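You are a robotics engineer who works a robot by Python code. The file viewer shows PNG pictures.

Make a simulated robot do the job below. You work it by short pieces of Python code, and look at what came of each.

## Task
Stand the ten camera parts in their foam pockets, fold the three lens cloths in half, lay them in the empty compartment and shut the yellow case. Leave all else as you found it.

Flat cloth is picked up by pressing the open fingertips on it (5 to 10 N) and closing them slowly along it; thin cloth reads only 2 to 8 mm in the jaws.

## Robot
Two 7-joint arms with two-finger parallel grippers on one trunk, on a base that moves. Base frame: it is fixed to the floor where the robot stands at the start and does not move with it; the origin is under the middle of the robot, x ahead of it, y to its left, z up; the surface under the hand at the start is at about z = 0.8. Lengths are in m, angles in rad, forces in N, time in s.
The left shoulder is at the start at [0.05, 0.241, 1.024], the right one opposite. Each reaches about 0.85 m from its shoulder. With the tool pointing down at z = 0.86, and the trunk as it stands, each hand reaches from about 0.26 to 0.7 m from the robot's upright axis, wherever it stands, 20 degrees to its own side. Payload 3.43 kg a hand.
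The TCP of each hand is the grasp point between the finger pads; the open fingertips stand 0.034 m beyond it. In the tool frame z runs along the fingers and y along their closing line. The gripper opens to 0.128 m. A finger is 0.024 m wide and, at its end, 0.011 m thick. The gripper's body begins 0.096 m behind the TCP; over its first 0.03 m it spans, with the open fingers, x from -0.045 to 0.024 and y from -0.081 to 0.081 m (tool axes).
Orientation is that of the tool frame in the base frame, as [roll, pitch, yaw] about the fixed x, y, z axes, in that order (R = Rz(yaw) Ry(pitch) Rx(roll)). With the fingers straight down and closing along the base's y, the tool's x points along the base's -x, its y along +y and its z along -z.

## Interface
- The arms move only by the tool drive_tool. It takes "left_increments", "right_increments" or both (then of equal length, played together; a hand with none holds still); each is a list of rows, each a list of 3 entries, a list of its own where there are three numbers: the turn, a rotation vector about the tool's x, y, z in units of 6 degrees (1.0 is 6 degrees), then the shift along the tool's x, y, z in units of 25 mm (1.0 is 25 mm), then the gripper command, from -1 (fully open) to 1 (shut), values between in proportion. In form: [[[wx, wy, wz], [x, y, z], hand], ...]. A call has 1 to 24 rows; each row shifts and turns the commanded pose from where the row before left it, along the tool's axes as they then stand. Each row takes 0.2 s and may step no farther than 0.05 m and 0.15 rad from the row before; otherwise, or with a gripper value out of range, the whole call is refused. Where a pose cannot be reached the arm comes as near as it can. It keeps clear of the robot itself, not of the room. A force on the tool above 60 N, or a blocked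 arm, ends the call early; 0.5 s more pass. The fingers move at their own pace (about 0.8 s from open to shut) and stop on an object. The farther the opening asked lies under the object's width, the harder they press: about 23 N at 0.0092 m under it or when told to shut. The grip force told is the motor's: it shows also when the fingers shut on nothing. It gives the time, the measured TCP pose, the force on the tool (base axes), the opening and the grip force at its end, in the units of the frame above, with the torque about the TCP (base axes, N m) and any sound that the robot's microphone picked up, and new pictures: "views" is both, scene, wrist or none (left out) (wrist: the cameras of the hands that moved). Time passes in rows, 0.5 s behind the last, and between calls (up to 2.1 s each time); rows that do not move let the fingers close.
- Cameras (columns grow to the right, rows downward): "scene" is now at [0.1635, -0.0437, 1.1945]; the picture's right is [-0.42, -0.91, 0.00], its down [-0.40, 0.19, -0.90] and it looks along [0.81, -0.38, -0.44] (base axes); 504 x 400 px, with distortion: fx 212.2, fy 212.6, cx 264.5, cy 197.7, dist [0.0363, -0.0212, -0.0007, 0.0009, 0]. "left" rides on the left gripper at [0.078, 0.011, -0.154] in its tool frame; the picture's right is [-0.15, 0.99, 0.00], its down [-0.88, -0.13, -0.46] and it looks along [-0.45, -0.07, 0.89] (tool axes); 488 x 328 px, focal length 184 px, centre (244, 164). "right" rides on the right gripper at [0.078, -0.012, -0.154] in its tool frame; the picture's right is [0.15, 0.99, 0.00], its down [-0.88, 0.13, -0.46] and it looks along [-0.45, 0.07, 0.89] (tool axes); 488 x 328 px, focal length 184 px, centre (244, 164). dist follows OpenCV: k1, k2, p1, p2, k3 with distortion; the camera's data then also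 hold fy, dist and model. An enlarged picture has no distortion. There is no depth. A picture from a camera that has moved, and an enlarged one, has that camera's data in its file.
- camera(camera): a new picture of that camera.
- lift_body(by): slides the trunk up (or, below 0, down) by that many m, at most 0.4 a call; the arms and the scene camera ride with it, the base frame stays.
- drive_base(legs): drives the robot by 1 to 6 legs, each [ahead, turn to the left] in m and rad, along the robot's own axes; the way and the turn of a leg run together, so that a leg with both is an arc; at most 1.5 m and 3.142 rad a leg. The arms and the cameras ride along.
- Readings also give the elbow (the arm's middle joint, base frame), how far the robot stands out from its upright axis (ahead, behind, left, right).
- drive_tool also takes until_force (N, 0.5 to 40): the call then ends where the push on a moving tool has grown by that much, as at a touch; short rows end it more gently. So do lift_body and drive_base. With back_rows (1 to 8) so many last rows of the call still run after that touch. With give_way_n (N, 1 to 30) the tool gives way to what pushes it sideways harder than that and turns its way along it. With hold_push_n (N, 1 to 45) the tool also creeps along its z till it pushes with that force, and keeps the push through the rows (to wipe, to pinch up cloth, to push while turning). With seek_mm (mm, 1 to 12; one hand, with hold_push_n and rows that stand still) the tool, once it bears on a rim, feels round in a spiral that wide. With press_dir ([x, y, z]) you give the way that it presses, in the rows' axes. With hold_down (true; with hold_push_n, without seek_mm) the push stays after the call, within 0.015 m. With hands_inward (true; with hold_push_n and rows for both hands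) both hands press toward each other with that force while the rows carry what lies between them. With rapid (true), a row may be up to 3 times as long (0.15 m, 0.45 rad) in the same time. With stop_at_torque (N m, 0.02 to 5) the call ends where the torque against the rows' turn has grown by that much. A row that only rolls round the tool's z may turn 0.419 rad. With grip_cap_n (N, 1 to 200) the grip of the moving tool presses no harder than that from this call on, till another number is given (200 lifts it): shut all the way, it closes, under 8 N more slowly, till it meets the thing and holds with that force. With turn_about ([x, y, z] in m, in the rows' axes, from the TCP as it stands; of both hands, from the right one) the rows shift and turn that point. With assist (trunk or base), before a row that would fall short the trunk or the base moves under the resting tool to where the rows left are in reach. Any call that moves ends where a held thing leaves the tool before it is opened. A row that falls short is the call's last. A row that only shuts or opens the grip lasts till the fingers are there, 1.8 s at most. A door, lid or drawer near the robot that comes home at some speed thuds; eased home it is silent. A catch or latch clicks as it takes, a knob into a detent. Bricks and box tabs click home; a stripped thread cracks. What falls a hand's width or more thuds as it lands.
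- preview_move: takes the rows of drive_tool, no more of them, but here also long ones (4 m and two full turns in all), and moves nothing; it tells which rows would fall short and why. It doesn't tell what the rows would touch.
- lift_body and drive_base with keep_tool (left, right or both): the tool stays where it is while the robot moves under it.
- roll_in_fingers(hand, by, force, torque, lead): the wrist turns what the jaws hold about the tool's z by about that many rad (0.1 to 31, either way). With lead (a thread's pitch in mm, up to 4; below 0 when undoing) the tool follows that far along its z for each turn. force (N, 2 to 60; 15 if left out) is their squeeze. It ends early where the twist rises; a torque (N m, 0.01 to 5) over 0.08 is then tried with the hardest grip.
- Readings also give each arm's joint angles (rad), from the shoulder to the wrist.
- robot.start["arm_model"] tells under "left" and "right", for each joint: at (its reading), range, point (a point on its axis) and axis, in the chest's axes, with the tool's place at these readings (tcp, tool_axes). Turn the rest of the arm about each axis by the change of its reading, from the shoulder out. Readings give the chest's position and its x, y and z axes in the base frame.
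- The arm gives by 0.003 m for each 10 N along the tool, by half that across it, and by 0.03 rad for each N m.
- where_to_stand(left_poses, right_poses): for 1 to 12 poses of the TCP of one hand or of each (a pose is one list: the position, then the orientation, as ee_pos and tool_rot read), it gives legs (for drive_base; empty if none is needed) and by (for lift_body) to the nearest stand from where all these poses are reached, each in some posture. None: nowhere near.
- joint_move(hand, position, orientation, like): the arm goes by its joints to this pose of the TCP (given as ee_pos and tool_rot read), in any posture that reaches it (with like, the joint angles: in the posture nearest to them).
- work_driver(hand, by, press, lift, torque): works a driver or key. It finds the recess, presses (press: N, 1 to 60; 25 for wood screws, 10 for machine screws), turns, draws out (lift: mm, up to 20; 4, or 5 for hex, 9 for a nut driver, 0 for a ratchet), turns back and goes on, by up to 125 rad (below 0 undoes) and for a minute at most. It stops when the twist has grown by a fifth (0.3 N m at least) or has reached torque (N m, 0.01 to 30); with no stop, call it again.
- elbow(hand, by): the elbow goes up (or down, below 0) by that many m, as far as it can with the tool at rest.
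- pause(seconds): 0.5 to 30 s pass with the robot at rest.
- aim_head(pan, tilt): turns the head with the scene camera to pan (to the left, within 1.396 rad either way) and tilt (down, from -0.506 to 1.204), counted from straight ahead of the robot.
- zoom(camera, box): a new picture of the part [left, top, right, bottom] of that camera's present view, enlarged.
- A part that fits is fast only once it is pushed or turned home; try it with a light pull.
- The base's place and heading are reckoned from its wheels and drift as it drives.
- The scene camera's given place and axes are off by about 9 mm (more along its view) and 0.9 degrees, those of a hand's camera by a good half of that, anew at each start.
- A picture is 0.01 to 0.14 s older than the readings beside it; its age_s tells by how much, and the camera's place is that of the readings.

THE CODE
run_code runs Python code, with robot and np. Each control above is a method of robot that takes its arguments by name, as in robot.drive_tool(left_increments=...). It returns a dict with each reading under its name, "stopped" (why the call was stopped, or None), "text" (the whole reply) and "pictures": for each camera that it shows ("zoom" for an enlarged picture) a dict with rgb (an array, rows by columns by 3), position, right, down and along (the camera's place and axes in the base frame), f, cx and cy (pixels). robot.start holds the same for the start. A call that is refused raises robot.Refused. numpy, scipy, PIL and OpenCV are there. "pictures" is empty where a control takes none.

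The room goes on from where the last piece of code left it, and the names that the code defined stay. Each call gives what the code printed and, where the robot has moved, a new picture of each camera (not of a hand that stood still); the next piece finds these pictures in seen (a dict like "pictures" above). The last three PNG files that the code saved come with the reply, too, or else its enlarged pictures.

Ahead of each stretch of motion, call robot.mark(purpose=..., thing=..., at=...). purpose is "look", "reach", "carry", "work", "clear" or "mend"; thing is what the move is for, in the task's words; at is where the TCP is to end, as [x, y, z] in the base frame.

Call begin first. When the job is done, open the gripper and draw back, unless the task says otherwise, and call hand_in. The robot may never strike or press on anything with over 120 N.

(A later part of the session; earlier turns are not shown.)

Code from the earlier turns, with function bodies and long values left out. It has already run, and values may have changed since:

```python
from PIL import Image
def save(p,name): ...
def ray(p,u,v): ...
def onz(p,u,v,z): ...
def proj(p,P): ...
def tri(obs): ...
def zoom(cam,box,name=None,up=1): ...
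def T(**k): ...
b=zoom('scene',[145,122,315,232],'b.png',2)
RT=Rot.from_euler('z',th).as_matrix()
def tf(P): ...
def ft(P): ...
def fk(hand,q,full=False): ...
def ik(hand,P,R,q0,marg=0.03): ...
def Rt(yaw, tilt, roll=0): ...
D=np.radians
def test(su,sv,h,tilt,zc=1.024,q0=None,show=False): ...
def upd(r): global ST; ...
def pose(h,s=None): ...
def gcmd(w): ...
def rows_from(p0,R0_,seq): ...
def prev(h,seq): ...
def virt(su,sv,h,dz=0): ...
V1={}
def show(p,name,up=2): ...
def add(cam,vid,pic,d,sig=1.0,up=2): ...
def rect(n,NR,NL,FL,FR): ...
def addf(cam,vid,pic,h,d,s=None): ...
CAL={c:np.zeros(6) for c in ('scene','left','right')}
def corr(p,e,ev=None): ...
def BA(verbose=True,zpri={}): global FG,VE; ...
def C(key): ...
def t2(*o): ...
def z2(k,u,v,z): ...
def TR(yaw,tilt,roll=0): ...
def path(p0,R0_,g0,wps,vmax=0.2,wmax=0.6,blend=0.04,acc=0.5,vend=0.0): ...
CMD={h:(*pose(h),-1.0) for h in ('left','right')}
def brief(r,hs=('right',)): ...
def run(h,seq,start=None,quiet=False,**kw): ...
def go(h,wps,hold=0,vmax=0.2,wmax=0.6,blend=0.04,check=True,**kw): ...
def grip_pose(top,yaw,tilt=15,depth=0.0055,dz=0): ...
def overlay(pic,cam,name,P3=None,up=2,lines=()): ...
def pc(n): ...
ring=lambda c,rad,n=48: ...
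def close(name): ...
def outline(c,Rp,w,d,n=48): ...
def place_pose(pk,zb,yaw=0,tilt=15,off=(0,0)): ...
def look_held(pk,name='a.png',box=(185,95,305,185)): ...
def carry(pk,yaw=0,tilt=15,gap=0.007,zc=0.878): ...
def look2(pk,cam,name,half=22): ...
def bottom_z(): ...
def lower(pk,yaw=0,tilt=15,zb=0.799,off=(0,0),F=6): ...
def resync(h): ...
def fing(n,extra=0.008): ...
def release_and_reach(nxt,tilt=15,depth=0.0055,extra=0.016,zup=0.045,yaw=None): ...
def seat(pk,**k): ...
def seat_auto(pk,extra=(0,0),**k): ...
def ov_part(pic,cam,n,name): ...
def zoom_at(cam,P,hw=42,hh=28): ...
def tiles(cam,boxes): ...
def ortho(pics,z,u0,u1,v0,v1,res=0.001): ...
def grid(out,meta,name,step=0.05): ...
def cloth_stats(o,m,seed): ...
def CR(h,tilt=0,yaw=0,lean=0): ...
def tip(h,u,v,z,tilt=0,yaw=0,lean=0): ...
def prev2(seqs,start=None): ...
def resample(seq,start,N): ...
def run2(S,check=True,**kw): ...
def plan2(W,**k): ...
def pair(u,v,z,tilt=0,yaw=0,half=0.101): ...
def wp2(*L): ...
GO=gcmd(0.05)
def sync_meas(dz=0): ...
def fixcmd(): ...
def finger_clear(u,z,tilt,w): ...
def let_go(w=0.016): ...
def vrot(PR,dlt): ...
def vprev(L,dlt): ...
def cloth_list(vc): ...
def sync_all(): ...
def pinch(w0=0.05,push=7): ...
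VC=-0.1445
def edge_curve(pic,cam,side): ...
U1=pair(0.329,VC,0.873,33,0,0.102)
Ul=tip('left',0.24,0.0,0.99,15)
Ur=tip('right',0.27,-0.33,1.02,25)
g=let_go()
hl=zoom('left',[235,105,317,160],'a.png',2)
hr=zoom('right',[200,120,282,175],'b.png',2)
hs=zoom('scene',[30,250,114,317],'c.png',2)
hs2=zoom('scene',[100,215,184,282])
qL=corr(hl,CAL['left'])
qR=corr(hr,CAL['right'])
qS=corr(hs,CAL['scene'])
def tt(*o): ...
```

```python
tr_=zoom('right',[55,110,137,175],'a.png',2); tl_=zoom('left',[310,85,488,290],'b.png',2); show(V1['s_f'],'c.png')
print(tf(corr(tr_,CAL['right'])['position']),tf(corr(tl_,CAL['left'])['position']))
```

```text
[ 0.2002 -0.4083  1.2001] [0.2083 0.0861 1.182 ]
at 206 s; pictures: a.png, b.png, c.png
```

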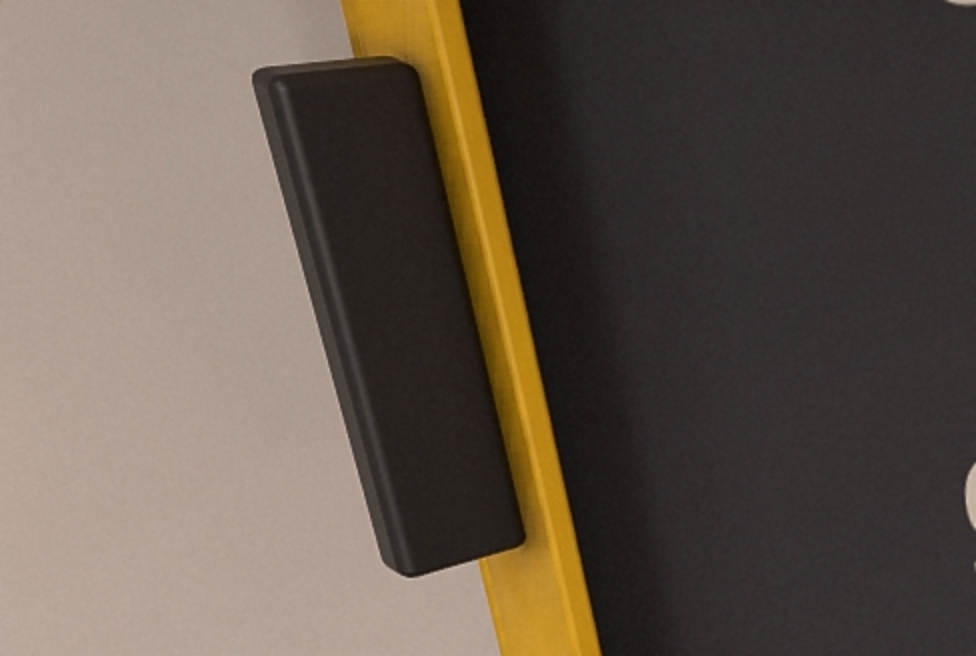

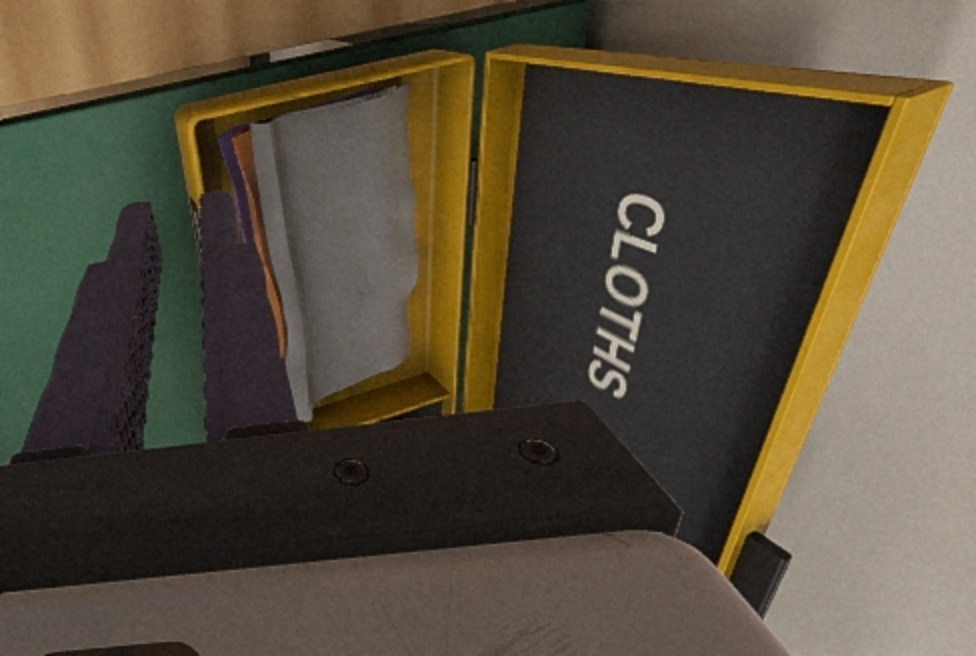

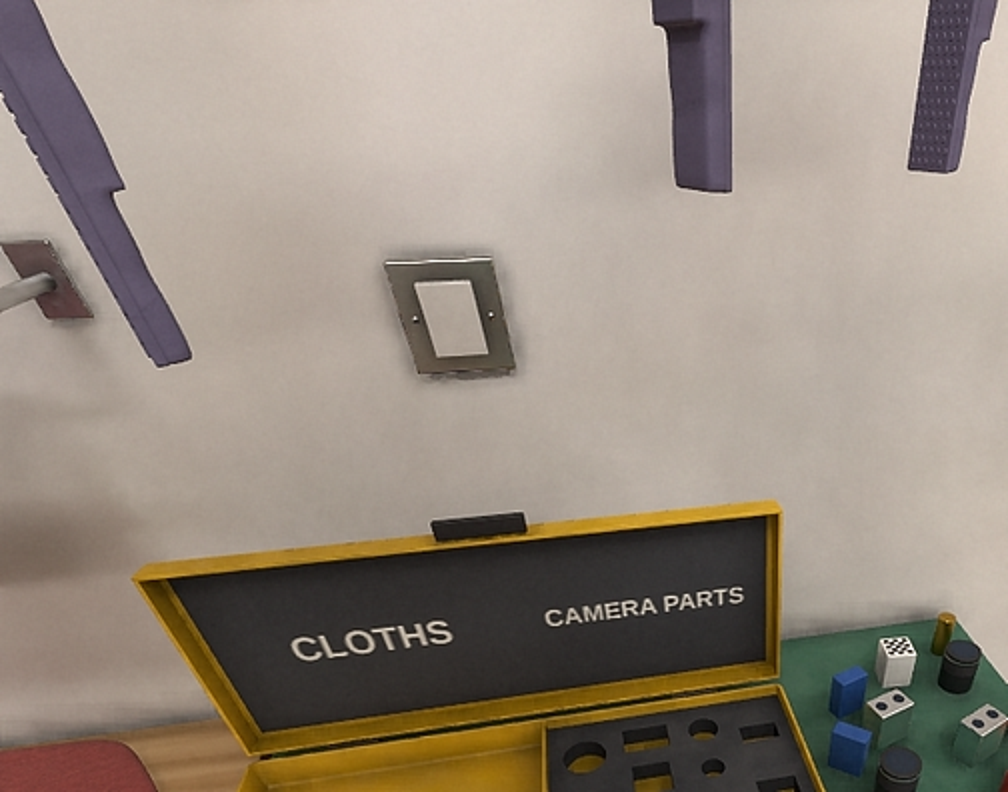

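```python
qR=corr(tr_,CAL['right']);qL=corr(tl_,CAL['left']);qS=C('s_f'); qb=corr(b,CAL['scene'])
tl2=zoom('left',[400,235,460,290],'a.png',2); qL2=corr(tl2,CAL['left'])
print('tab L base',tt((qR,526,544),(qL,752,530),(qS,437,541)))
print('tab L top front',tt((qR,409,578),(qL,785,556),(qS,432,524)))
print('tab R base',tt((qR,416,66),(qS,526,532)))
print('tab R top front',tt((qR,278,82),(qS,525,516)))
print('tab R top back',tt((qR,251,72),(qS,522,512)))
print('lid TL rim',tt((qL,895,97),(qS,134,579)),'lid TL back',tt((qL,953,83),(qS,143,565)))
print('lid BL rim',tt((qL,487,56),(qS,248,755)))
print('hinge right pin',t2(('r_pock',276,460),('l_pock',259,541),('s_pock',457,157)),t2(('r_pock',357,508),('l_pock',370,567),('s_pock',590,140)))
o,d_=ray(qL,473/2,160/2); o=tf(o); d_=d_@RT; print('left pin',[o+d_*(z-o[2])/d_[2] for z in (0.835,0.84)])
```

```text
tab L base (array([ 0.5131, -0.2387,  1.041 ]), [0.0019, 0.0007, 0.002])
tab L top front (array([ 0.5132, -0.2394,  1.0575]), [0.0022, 0.0011, 0.0021])
tab R base (array([ 0.5009, -0.3196,  1.0472]), [0.0004, 0.0004])
tab R top front (array([ 0.4863, -0.3238,  1.0698]), [0.0008, 0.0008])
tab R top back (array([ 0.5062, -0.3198,  1.0639]), [0.0005, 0.0005])
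lid TL rim (array([ 0.5066, -0.0011,  1.0364]), [0.0022, 0.0022]) lid TL back (array([ 0.5288, -0.0001,  1.0382]), [0.001, 0.001])
lid BL rim (array([ 0.4839, -0.0032,  0.8458]), [0.0013, 0.0013])
hinge right pin (array([ 0.4811, -0.4661,  0.8484]), [0.0183, 0.0143, 0.0318]) (array([ 0.4791, -0.451 ,  0.8483]), [0.0149, 0.0188, 0.0329])
left pin [array([ 0.4854, -0.0772,  0.835 ]), array([ 0.4814, -0.0749,  0.84  ])]
at 206 s; pictures: a.png
```

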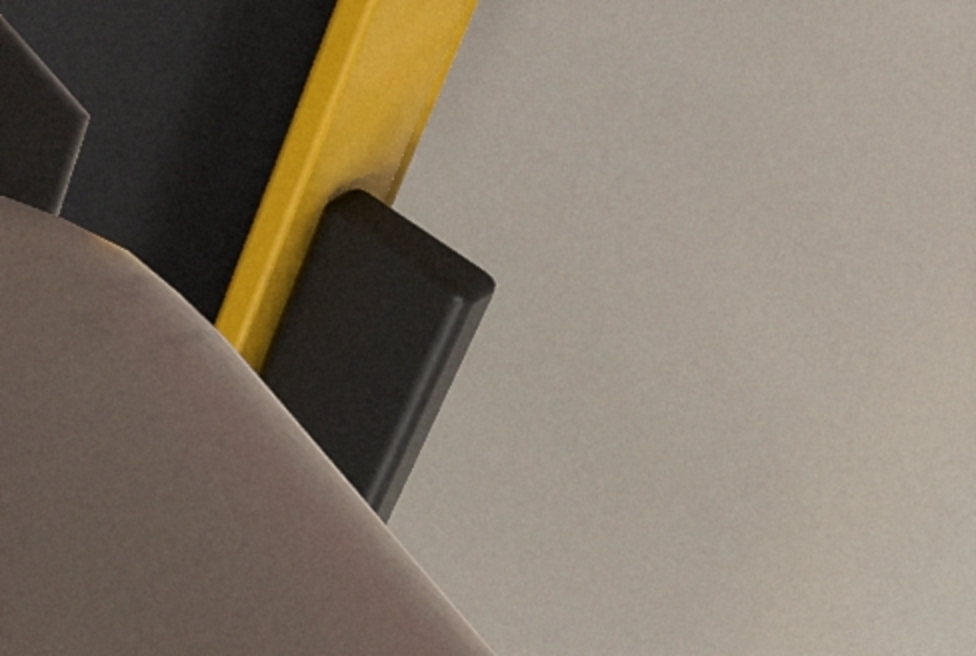

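```python
def crop(p,box,k):
    return Image.fromarray(p['rgb']).crop(box).resize(((box[2]-box[0])*k,(box[3]-box[1])*k),Image.BICUBIC)
crop(V1['r_f'],(230,278,330,328),10).save('a.png'); crop(V1['l'],(155,195,205,228),20).save('b.png'); crop(b,(210,50,310,100),10).save('c.png')
print('pin',t2(('r_pock',276,460),('l_pock',259,541),('s_pock',590,140)),t2(('r_pock',357,508),('l_pock',370,567),('s_pock',457,157)))
for k in ('r_f','l','s_f'): print(k,tf(C(k)['position']))
```

```text
pin (array([ 0.4864, -0.4846,  0.8398]), [0.0013, 0.001, 0.0015]) (array([ 0.4851, -0.4346,  0.8405]), [0.0001, 0.0004, 0.0004])
r_f [ 0.2163 -0.5562  1.5001]
l [ 0.0937 -0.2155  1.4643]
s_f [-0.0697 -0.3871  1.3363]
at 206 s; pictures: a.png, b.png, c.png
```

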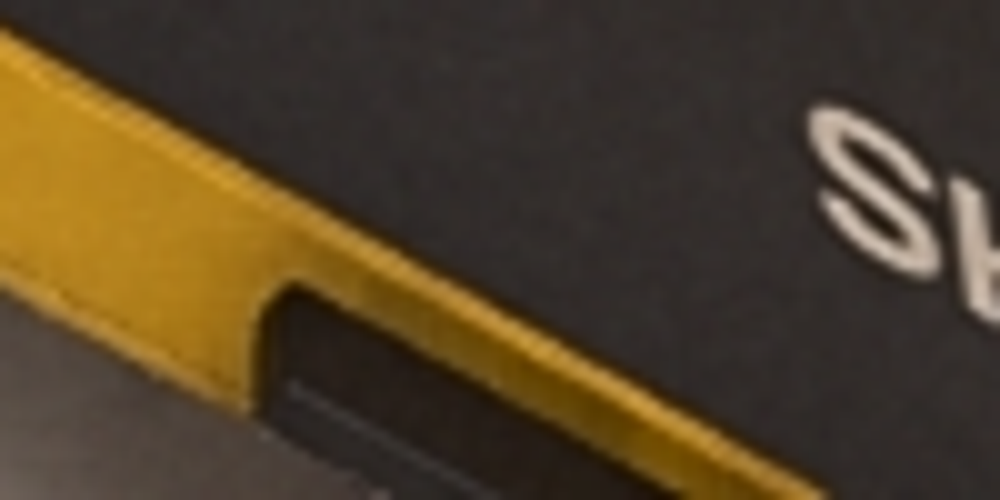

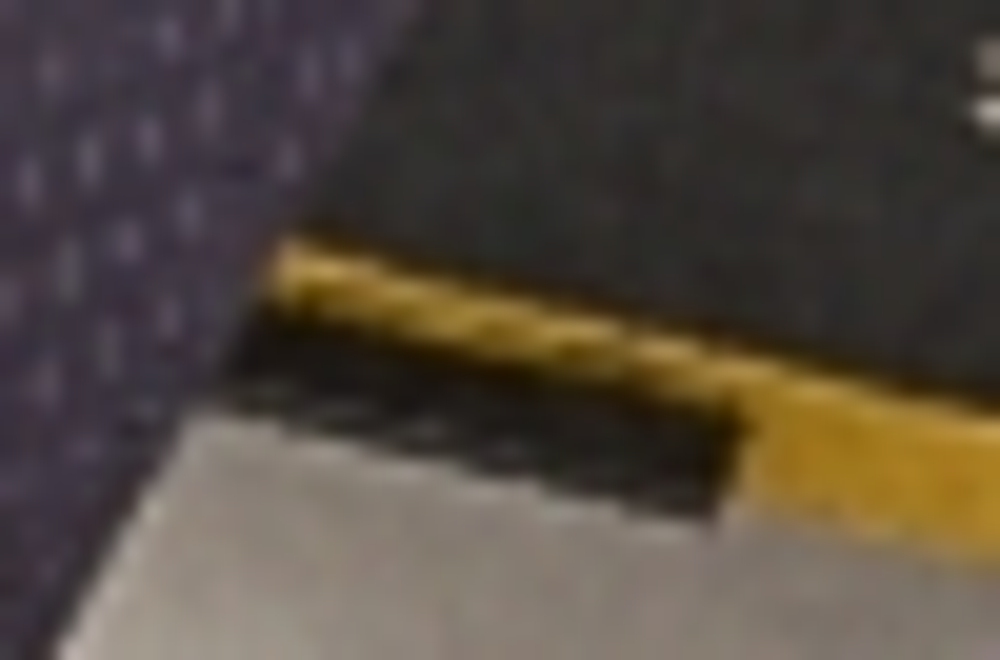

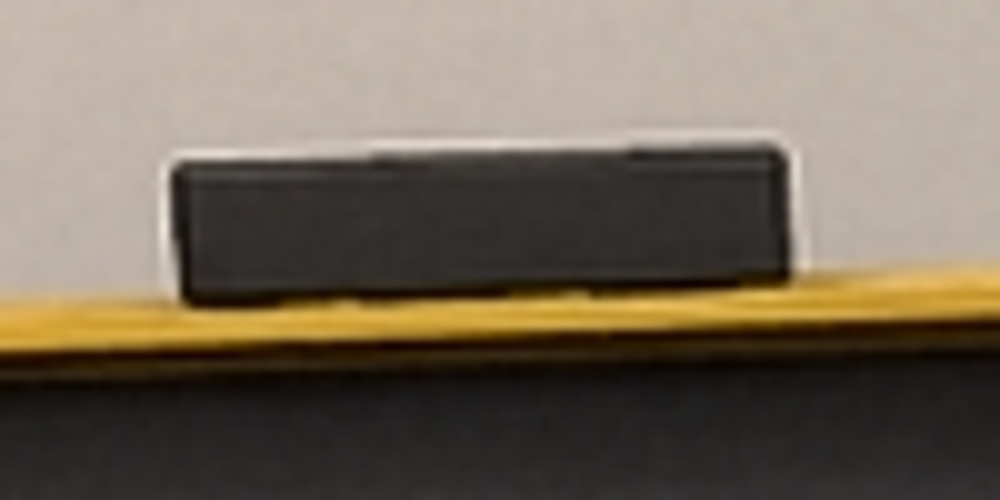

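```python
def line2d(obs):
    A=[];bb=[]
    for q,u,v in obs:
        o,d_=ray(q,u,v); o=tf(o); d_=d_@RT; n=np.array([-d_[2],d_[0]]); n/=np.linalg.norm(n); A.append(n); bb.append(n@o[[0,2]])
    x=np.linalg.lstsq(np.array(A),np.array(bb),rcond=None)[0]; return x,np.round(np.array(A)@x-bb,4)
qF=C('r_f'); qV=C('l')
F_=lambda x,y:(qF,230+x/10,278+y/10); V_=lambda x,y:(qV,155+x/20,195+y/20); R_=lambda x,y:(qR,x/2,y/2); L_=lambda x,y:(qL2,x/2,y/2); S_=lambda x,y:(qS,x/2,y/2)
E2=dict(
 tabBaseFront=[F_(450,375),V_(700,395),R_(470,300),L_(290,295),S_(480,537)],
 tabTopFront=[F_(400,440),R_(345,335),L_(418,395)],
 tabTopBack=[F_(330,468),V_(500,480),R_(315,315),L_(440,410),S_(478,516)],
 rimTop=[F_(400,272),R_(500,300),L_(275,260)],
 lidBackTop=[F_(120,350),V_(900,545),R_(490,615),L_(440,100)])
for k,v in E2.items(): print(k,*line2d(v))
def onu(q,x,y,uu):
    o,d_=ray(q,x,y); o=tf(o); d_=d_@RT; return o+d_*(uu-o[0])/d_[0]
print(onu(*R_(416,66),0.511),onu(*R_(526,544),0.511),onu(*S_(437,541),0.511),onu(*S_(526,532),0.511),onu(*F_(290,282),0.511),onu(*V_(742,405),0.511))
```

```text
tabBaseFront [0.5137 1.0399] [-0.0008  0.0014 -0.0011  0.0007 -0.0002]
tabTopFront [0.5138 1.0573] [ 0.0001 -0.0009  0.0008]
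tabTopBack [0.5211 1.0569] [-0.0003  0.0006 -0.001   0.0006  0.0002]
rimTop [0.5059 1.0404] [ 0.     -0.0007  0.0006]
lidBackTop [0.5343 1.0378] [ 0.0001 -0.0001 -0.0009  0.0009]
[ 0.511  -0.3167  1.0426] [ 0.511  -0.2379  1.0426] [ 0.511  -0.2413  1.042 ] [ 0.511  -0.3184  1.0417] [ 0.511  -0.3203  1.0449] [ 0.511  -0.2421  1.0407]
at 206 s; pictures: none, as the robot has not moved
```

```python
HG=np.array([0.4858,0.840]); VT=-0.279; TH0=95.6
def lidpt(th_,r_,n_):
    t=D(th_); return HG+r_*np.array([-np.cos(t),np.sin(t)])+n_*np.array([np.sin(t),np.cos(t)])
print(lidpt(TH0,0.2018,0.008),lidpt(TH0,0.22,0.0145),lidpt(0,0.22,0.011))
def lid_pose(th_,tilt,rq=0.2155,nq=0.011,s=0.004,back=0):
    R=TR(0,tilt); q=lidpt(th_,rq,nq); return ft([q[0],VT,q[1]])+(s-0.034-back)*R[:,2],R
def tilt_of(th_,t0=42,t1=58): return t0+(t1-t0)*(TH0-th_)/TH0
for th_ in (TH0,70,45,20,0):
    P,R=lid_pose(th_,tilt_of(th_)); t=D(th_); cs=[]
    for sx in (1,-1):
        c_=tf(P+R@[sx*0.012,0,0.034])[[0,2]]-HG; cs.append((round(float(c_@[-np.cos(t),np.sin(t)]-0.2018),4),round(float(c_@[np.sin(t),np.cos(t)]),4)))
    print(th_,cs)
for t0,t1 in ((38,58),(42,58),(42,50),(46,55)):
    seq=[(*lid_pose(TH0,t0,back=0.04),0)]+[(*lid_pose(a_,tilt_of(a_,t0,t1)),0) for a_ in np.linspace(TH0,-1,10)]+[(*lid_pose(0,t1,back=0.04),0)]
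    print(t0,t1,robot.preview_move(right_increments=rows_from(*CMD['right'][:2],seq))['text'][:250])
```

```text
[0.5135 1.0401] [0.5217 1.0575] [0.2658 0.851 ]
95.6 [(0.0021, 0.0059), (0.0199, 0.022)]
70 [(0.0048, 0.002), (0.0154, 0.0235)]
45 [(0.0086, -0.0006), (0.0109, 0.0233)]
20 [(0.013, -0.0016), (0.0067, 0.0215)]
0 [(0.0167, -0.0013), (0.0039, 0.0191)]
38 58 every row is in reach
42 58 every row is in reach
42 50 every row is in reach
46 55 every row is in reach
at 206 s; pictures: scene
```

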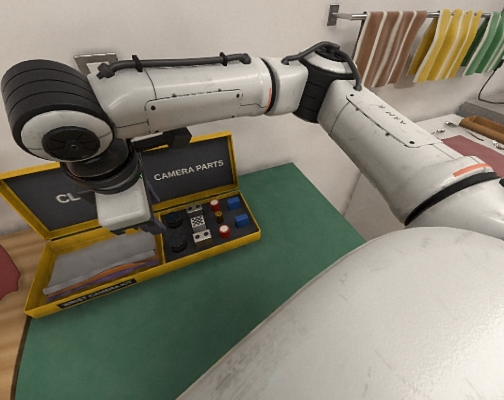

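```python
T0,T1=38,58; GT=gcmd(0.102)
Pg,Rg=lid_pose(TH0,T0)
robot.mark(purpose='reach',thing='lid of the yellow case',at=list(map(float,Pg)))
r=go('right',[(*lid_pose(TH0,T0,back=0.06),GT),(*lid_pose(TH0,T0,back=0.016),GT)],blend=0.03)
def tab_lines(th_):
    L=[]
    for r_,n_ in ((0.2018,0.007),(0.22,0.007),(0.22,0.015)):
        q=lidpt(th_,r_,n_); L+=[ft([q[0],VT+v,q[1]]) for v in np.linspace(-0.04,0.04,17)]
    L2=[]
    for r_,n_ in ((0.2018,0),(0.2018,0.029)):
        q=lidpt(th_,r_,n_); L2+=[ft([q[0],VT+v,q[1]]) for v in np.linspace(-0.28,0.28,57)]
    return [(L,(255,0,0)),(L2,(0,255,255))]
pic=zoom('right',[160,90,330,204]); overlay(pic,'right','a.png',lines=tab_lines(TH0))
pic=zoom_at('left',ft([0.517,-0.24,1.05])); overlay(pic,'left','b.png',lines=tab_lines(TH0))
```

```text
right t 209.5 tcp [ 0.4897 -0.2789  1.0906] err mm [0.3 0.1 1. ] rot [-0.07  0.13  0.25] F [ 4.3 -2.2  0. ] w 0.1018 grip 0.1 stopped None
  > right joints allow a turn about the tool's z of: [2.443, -4.189]
at 209 s; pictures: scene, right, a.png, b.png
```

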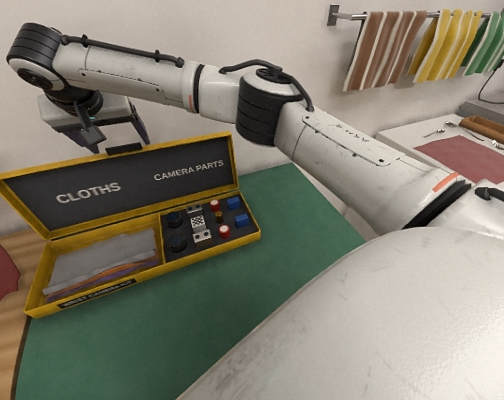

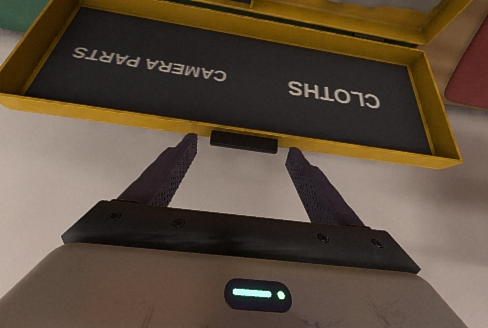

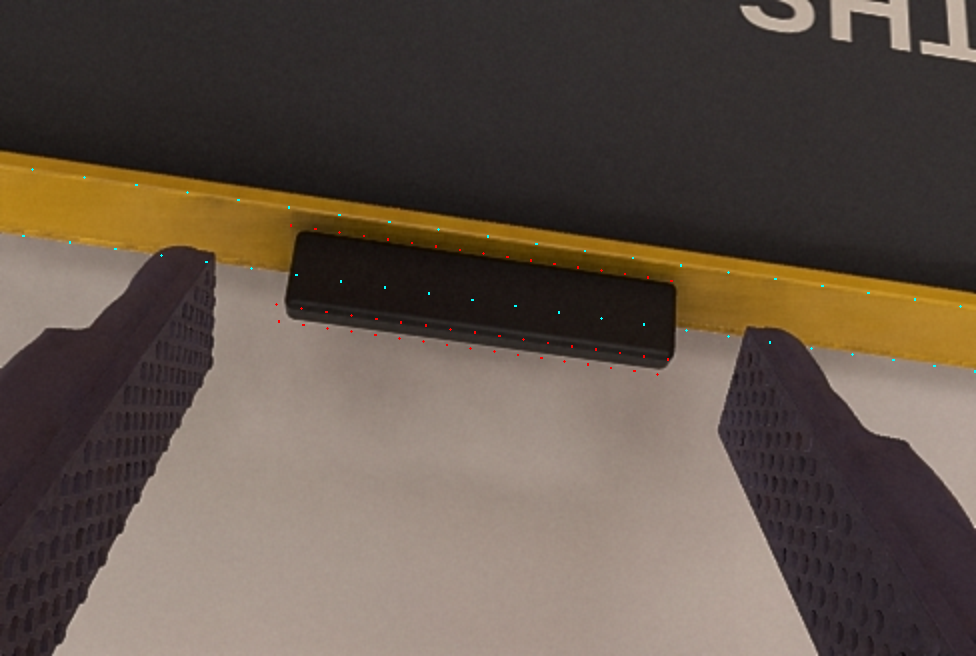

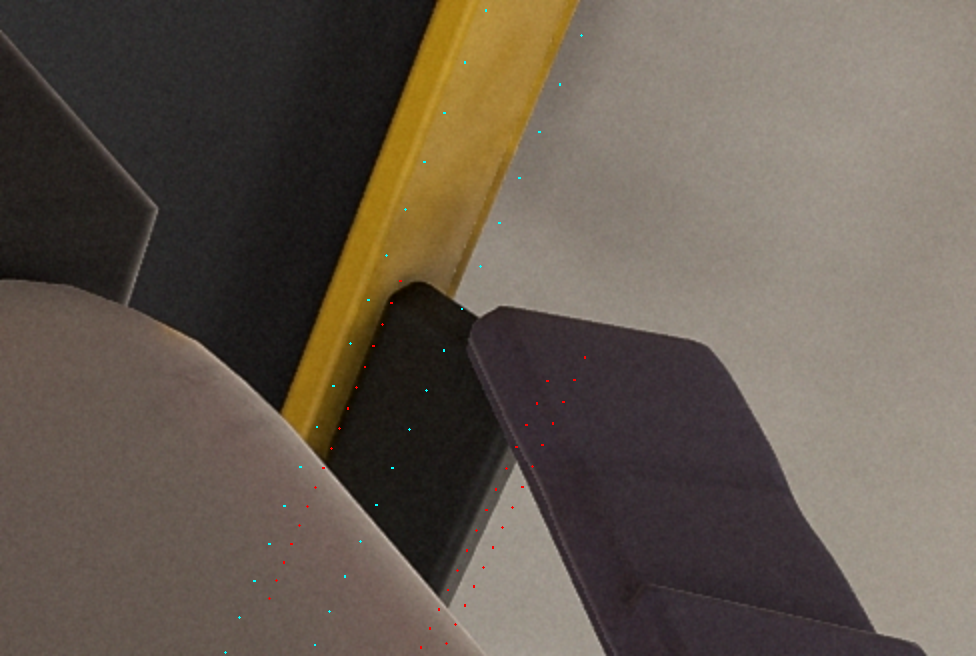

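```python
VT=-0.2773
Pg,Rg=lid_pose(TH0,T0)
r=go('right',[(Pg,Rg,GT)],vmax=0.04,until_force=6)
assert not r['stopped']
r=run('right',[(Pg,Rg,1.0)]*2,grip_cap_n=15)
pic=zoom('right',[160,90,330,204]); overlay(pic,'right','a.png',lines=tab_lines(TH0))
pic=zoom_at('left',ft([0.517,-0.24,1.05])); overlay(pic,'left','b.png',lines=tab_lines(TH0))
```

```text
right t 210.6 tcp [ 0.4994 -0.2763  1.0782] err mm [0.1 1.  1.2] rot [-0.16  0.13  0.24] F [ 2.6 -2.  -0.7] w 0.1018 grip 0.0 stopped None
  > right joints allow a turn about the tool's z of: [2.443, -4.189]
right t 212.2 tcp [ 0.4994 -0.2779  1.0779] err mm [ 0.1 -0.6  0.9] rot [-0.07  0.01  0.02] F [ 3.1 -5.4  0.4] w 0.0798 grip 13.5 stopped None
  > left_mean force: [-1.82, 0.8, -2.16]
  > right_mean force: [1.71, -3.86, -0.31]
  > right joints allow a turn about the tool's z of: [2.443, -4.189]
at 212 s; pictures: scene, right, a.png, b.png
```

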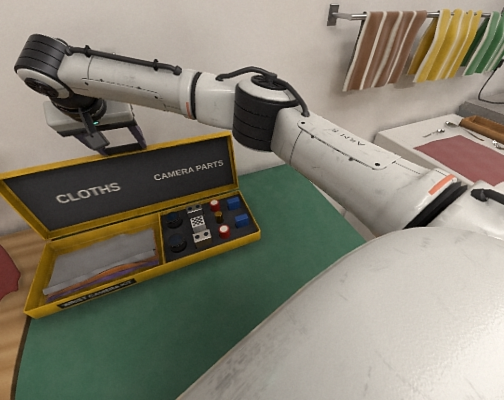

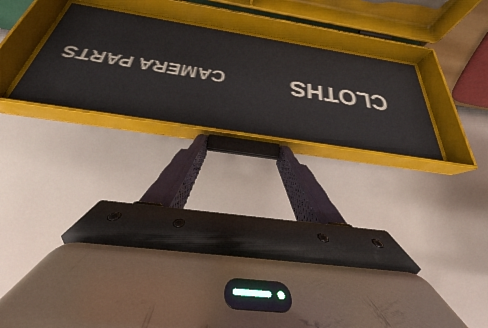

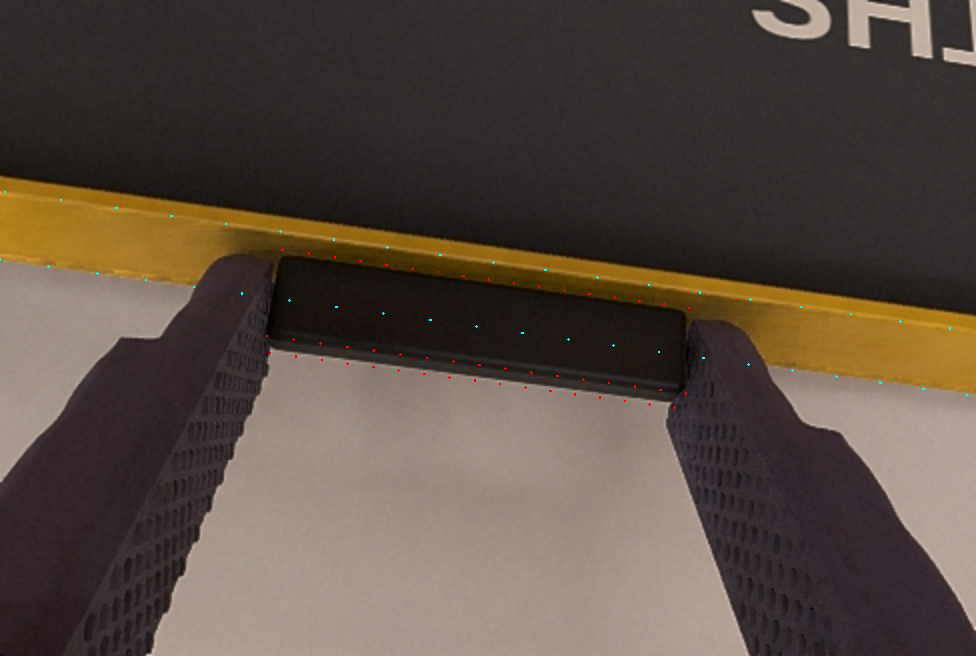

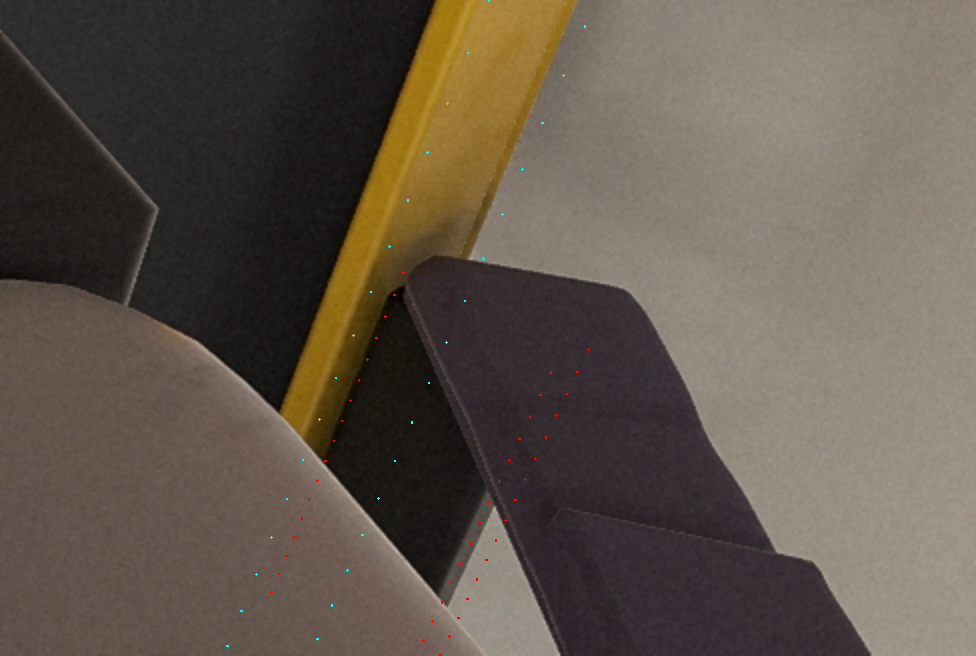

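```python
def arc(a0,a1,N):
    s=np.linspace(0,1,N+1)[1:]; s=0.5*s+0.5*(0.5-0.5*np.cos(np.pi*s))
    return [(*lid_pose(a_,tilt_of(a_,T0,T1)),1.0) for a_ in a0+(a1-a0)*s]
robot.mark(purpose='work',thing='lid of the yellow case: shut',at=list(map(float,lid_pose(0,T1)[0])))
r=run('right',arc(TH0,68,8))
pic=zoom('right',[160,90,330,204]); overlay(pic,'right','a.png',lines=tab_lines(68))
pic=zoom('left',[230,60,488,280]); overlay(pic,'left','b.png',lines=tab_lines(68))
```

```text
right t 214.1 tcp [ 0.3957 -0.2779  1.0657] err mm [ 1.2 -0.6  0.1] rot [ 0.02 -0.34  0.1 ] F [ 5.1 -4.7 -1.8] w 0.0798 grip 13.3 stopped None
  > right joints allow a turn about the tool's z of: [2.269, -4.712]
at 214 s; pictures: scene, right, a.png, b.png
```

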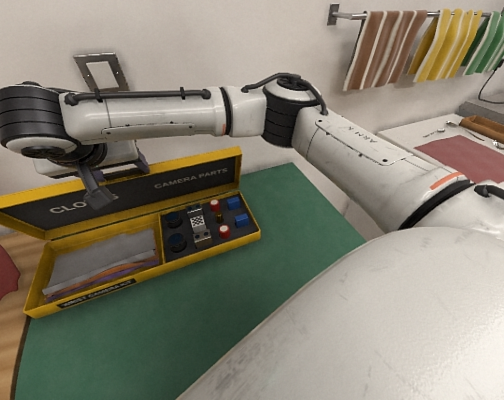

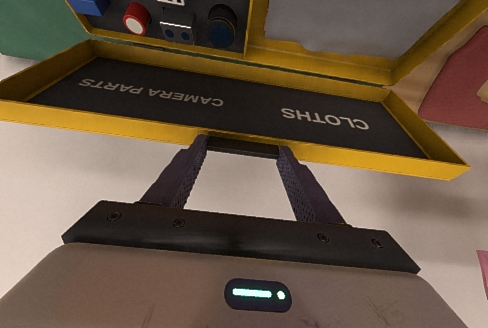

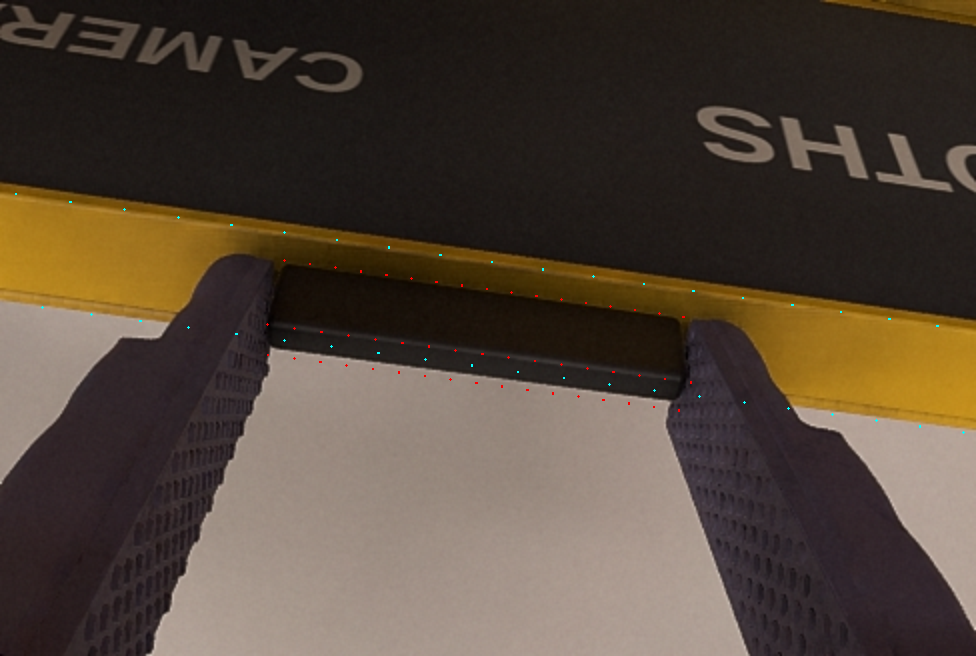

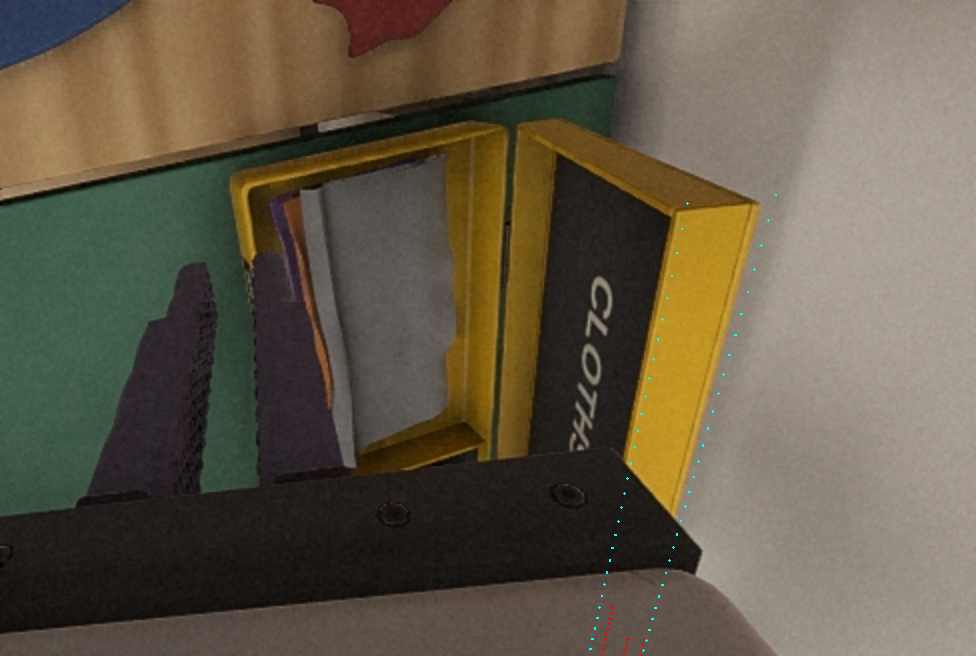

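```python
r=run('right',arc(68,7,16))
pic=zoom('right',[130,60,360,214]); overlay(pic,'right','a.png',lines=tab_lines(7))
pic=zoom('left',[200,80,380,220]); overlay(pic,'left','b.png',lines=tab_lines(7))
```

```text
right t 217.8 tcp [ 0.2497 -0.2778  0.8929] err mm [ 1.5 -0.5 -0.8] rot [ 0.05 -0.36  0.04] F [ 7.6 -4.1 -2.1] w 0.0798 grip 14.5 stopped None
  > right joints allow a turn about the tool's z of: [1.92, -2.793]
at 218 s; pictures: scene, right, a.png, b.png
```

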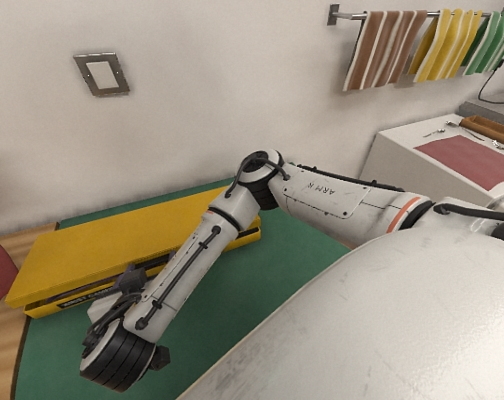

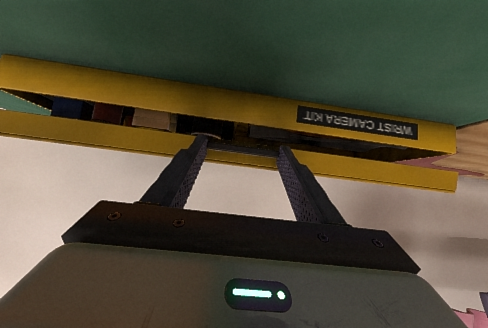

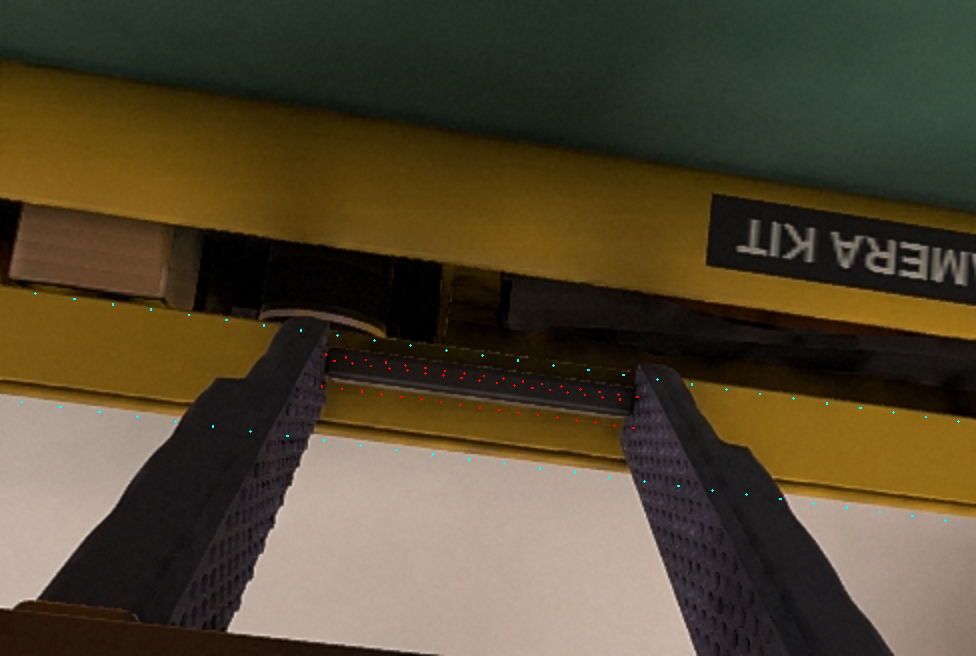

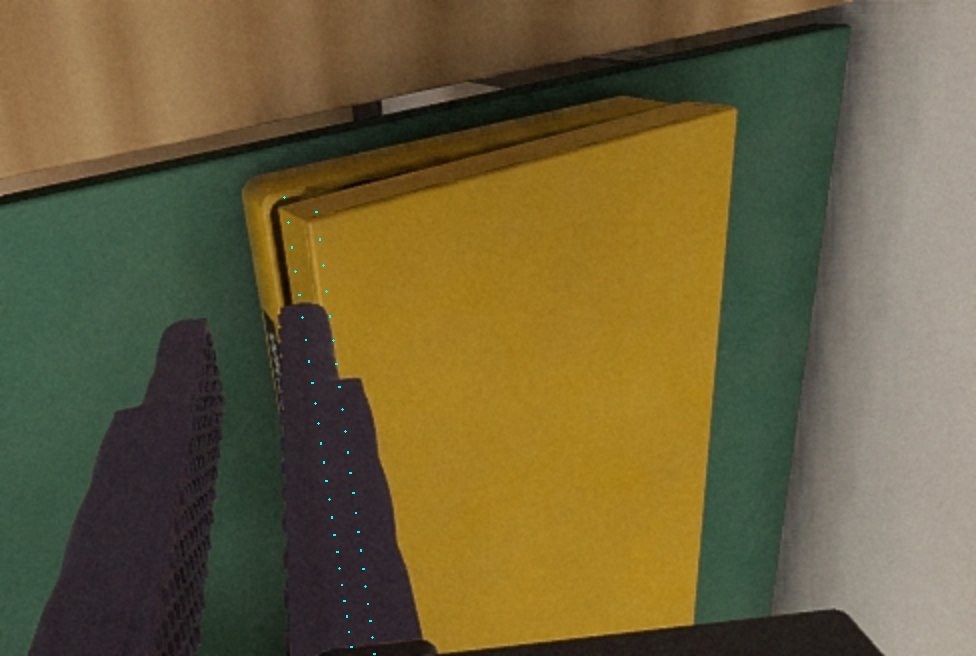

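```python
seq=[(*lid_pose(a_,tilt_of(max(a_,0),T0,T1),rq=0.2147),1.0) for a_ in np.linspace(7,-1.2,9)[1:]]
r=run('right',seq,until_force=8)
p,R=pose('right'); print('tip',tf(p+0.03*R[:,2]))
pic=zoom('right',[130,60,360,214]); overlay(pic,'right','a.png',lines=tab_lines(0))
pic=zoom('left',[200,80,380,220]); overlay(pic,'left','b.png',lines=tab_lines(0))
_=zoom('scene',[0,240,110,327],'c.png',2)
```

```text
right t 220.1 tcp [ 0.2467 -0.2778  0.868 ] err mm [ 1.2 -0.5  5.6] rot [-0.01 -0.21  0.06] F [ 3.6 -3.8 -2.5] w 0.0798 grip 13.7 stopped stopped in row 8 (right hand): the force on the tool changed by as much as was asked; the commanded pose now lies on the row's line, as far along as the tool got
  > right joints allow a turn about the tool's z of: [1.745, -2.443]
  > stopped in row 8 (right hand): the force on the tool changed by as much as was asked; the commanded pose now lies on the row's line, as far along as the tool got
tip [ 0.2722 -0.2778  0.8522]
at 220 s; pictures: scene, right, a.png, b.png, c.png
```

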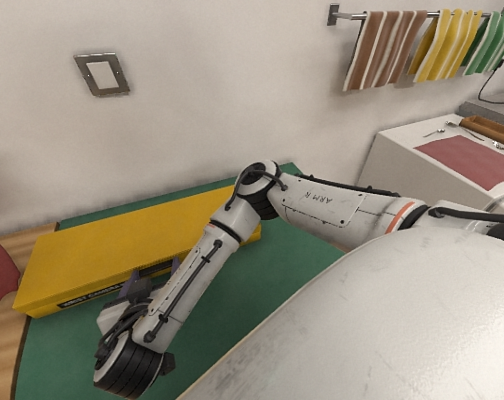

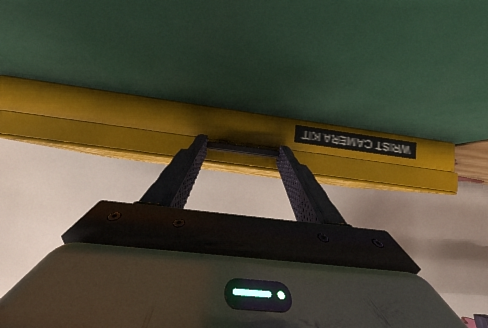

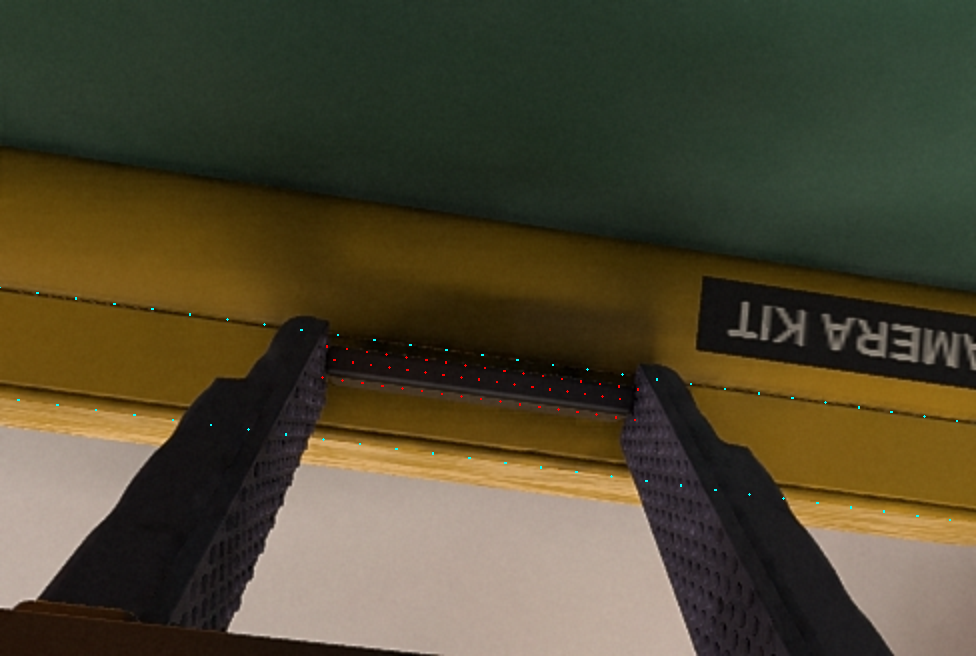

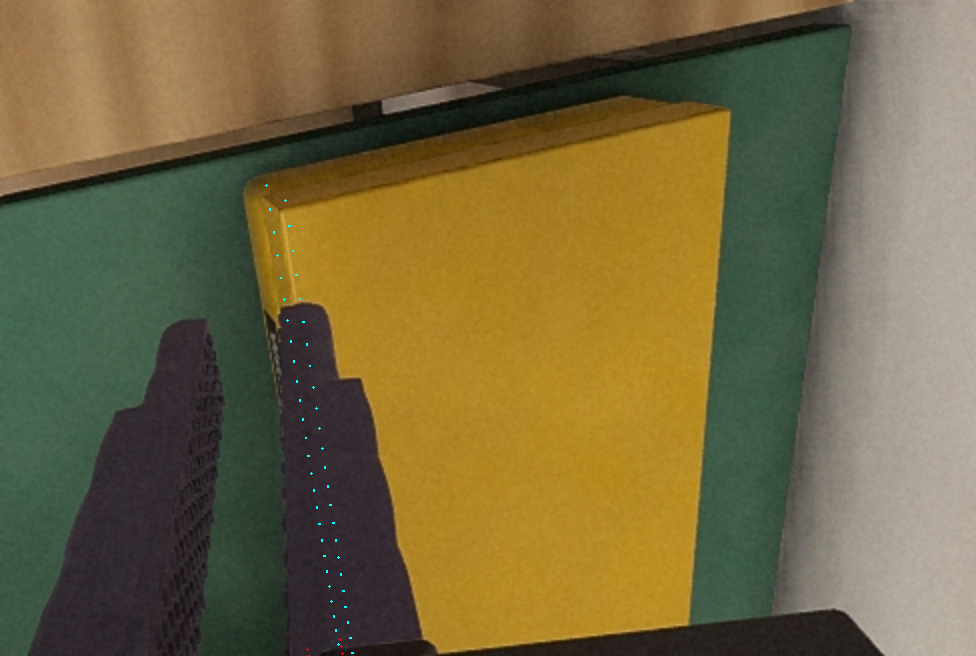

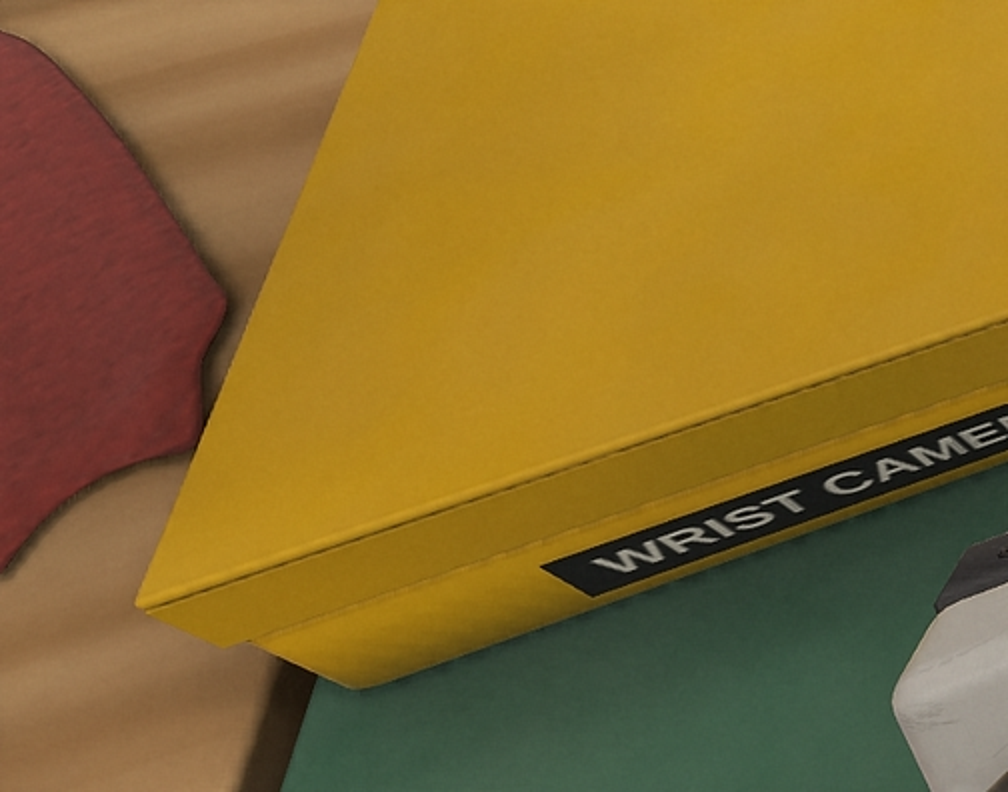

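```python
CMD['right']=(*pose('right'),1.0); c=CMD['right']
Pe=ft([0.19,-0.42,1.02]); Re=TR(10,25)
robot.mark(purpose='clear',thing='yellow case',at=list(map(float,Pe)))
r=run('right',[(c[0],c[1],gcmd(0.105))],grip_cap_n=200); assert r['right_width']>0.095
P1=c[0]-0.02*c[1][:,2]+[0,0,0.025]; cl=CMD['left']
r=run2(plan2({'right':[(P1,c[1],-1.0),(Pe,Re,-1.0)],'left':[(ft([0.18,0.0,1.05]),cl[1],-1.0)]},vmax=0.15,blend=0.02))
_=zoom('scene',[0,150,290,380],'a.png',2); _=zoom('right',[100,60,400,230],'b.png',2)
```

```text
right t 220.9 tcp [ 0.2457 -0.2773  0.868 ] err mm [-1.   0.6  0. ] rot [0.02 0.11 0.04] F [ 4.1 -2.1 -2.6] w 0.105 grip 0.0 stopped None
  > left_mean force: [-2.49, 1.14, -2.41]
  > right_mean force: [3.29, -3.55, -2.56]
  > right joints allow a turn about the tool's z of: [1.745, -2.443]
left t 223.4 tcp [0.1797 0.0008 1.0496] err mm [-0.3  0.8 -0.4] rot [-0.11  0.01 -0.1 ] F [-1.1  0.6  0.6] w 0.1277 grip 0.1 stopped None
  > left joints allow a turn about the tool's z of: [1.92, -4.014]
  > right joints allow a turn about the tool's z of: [1.222, -4.712]
right t 223.4 tcp [ 0.1891 -0.4192  1.0203] err mm [-0.9  0.8  0.3] rot [-0.07  0.3  -0.02] F [ 2.7 -3.2 -2.2] w 0.1277 grip 0.1 stopped None
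  >
at 223 s; pictures: scene, right, left, a.png, b.png
```

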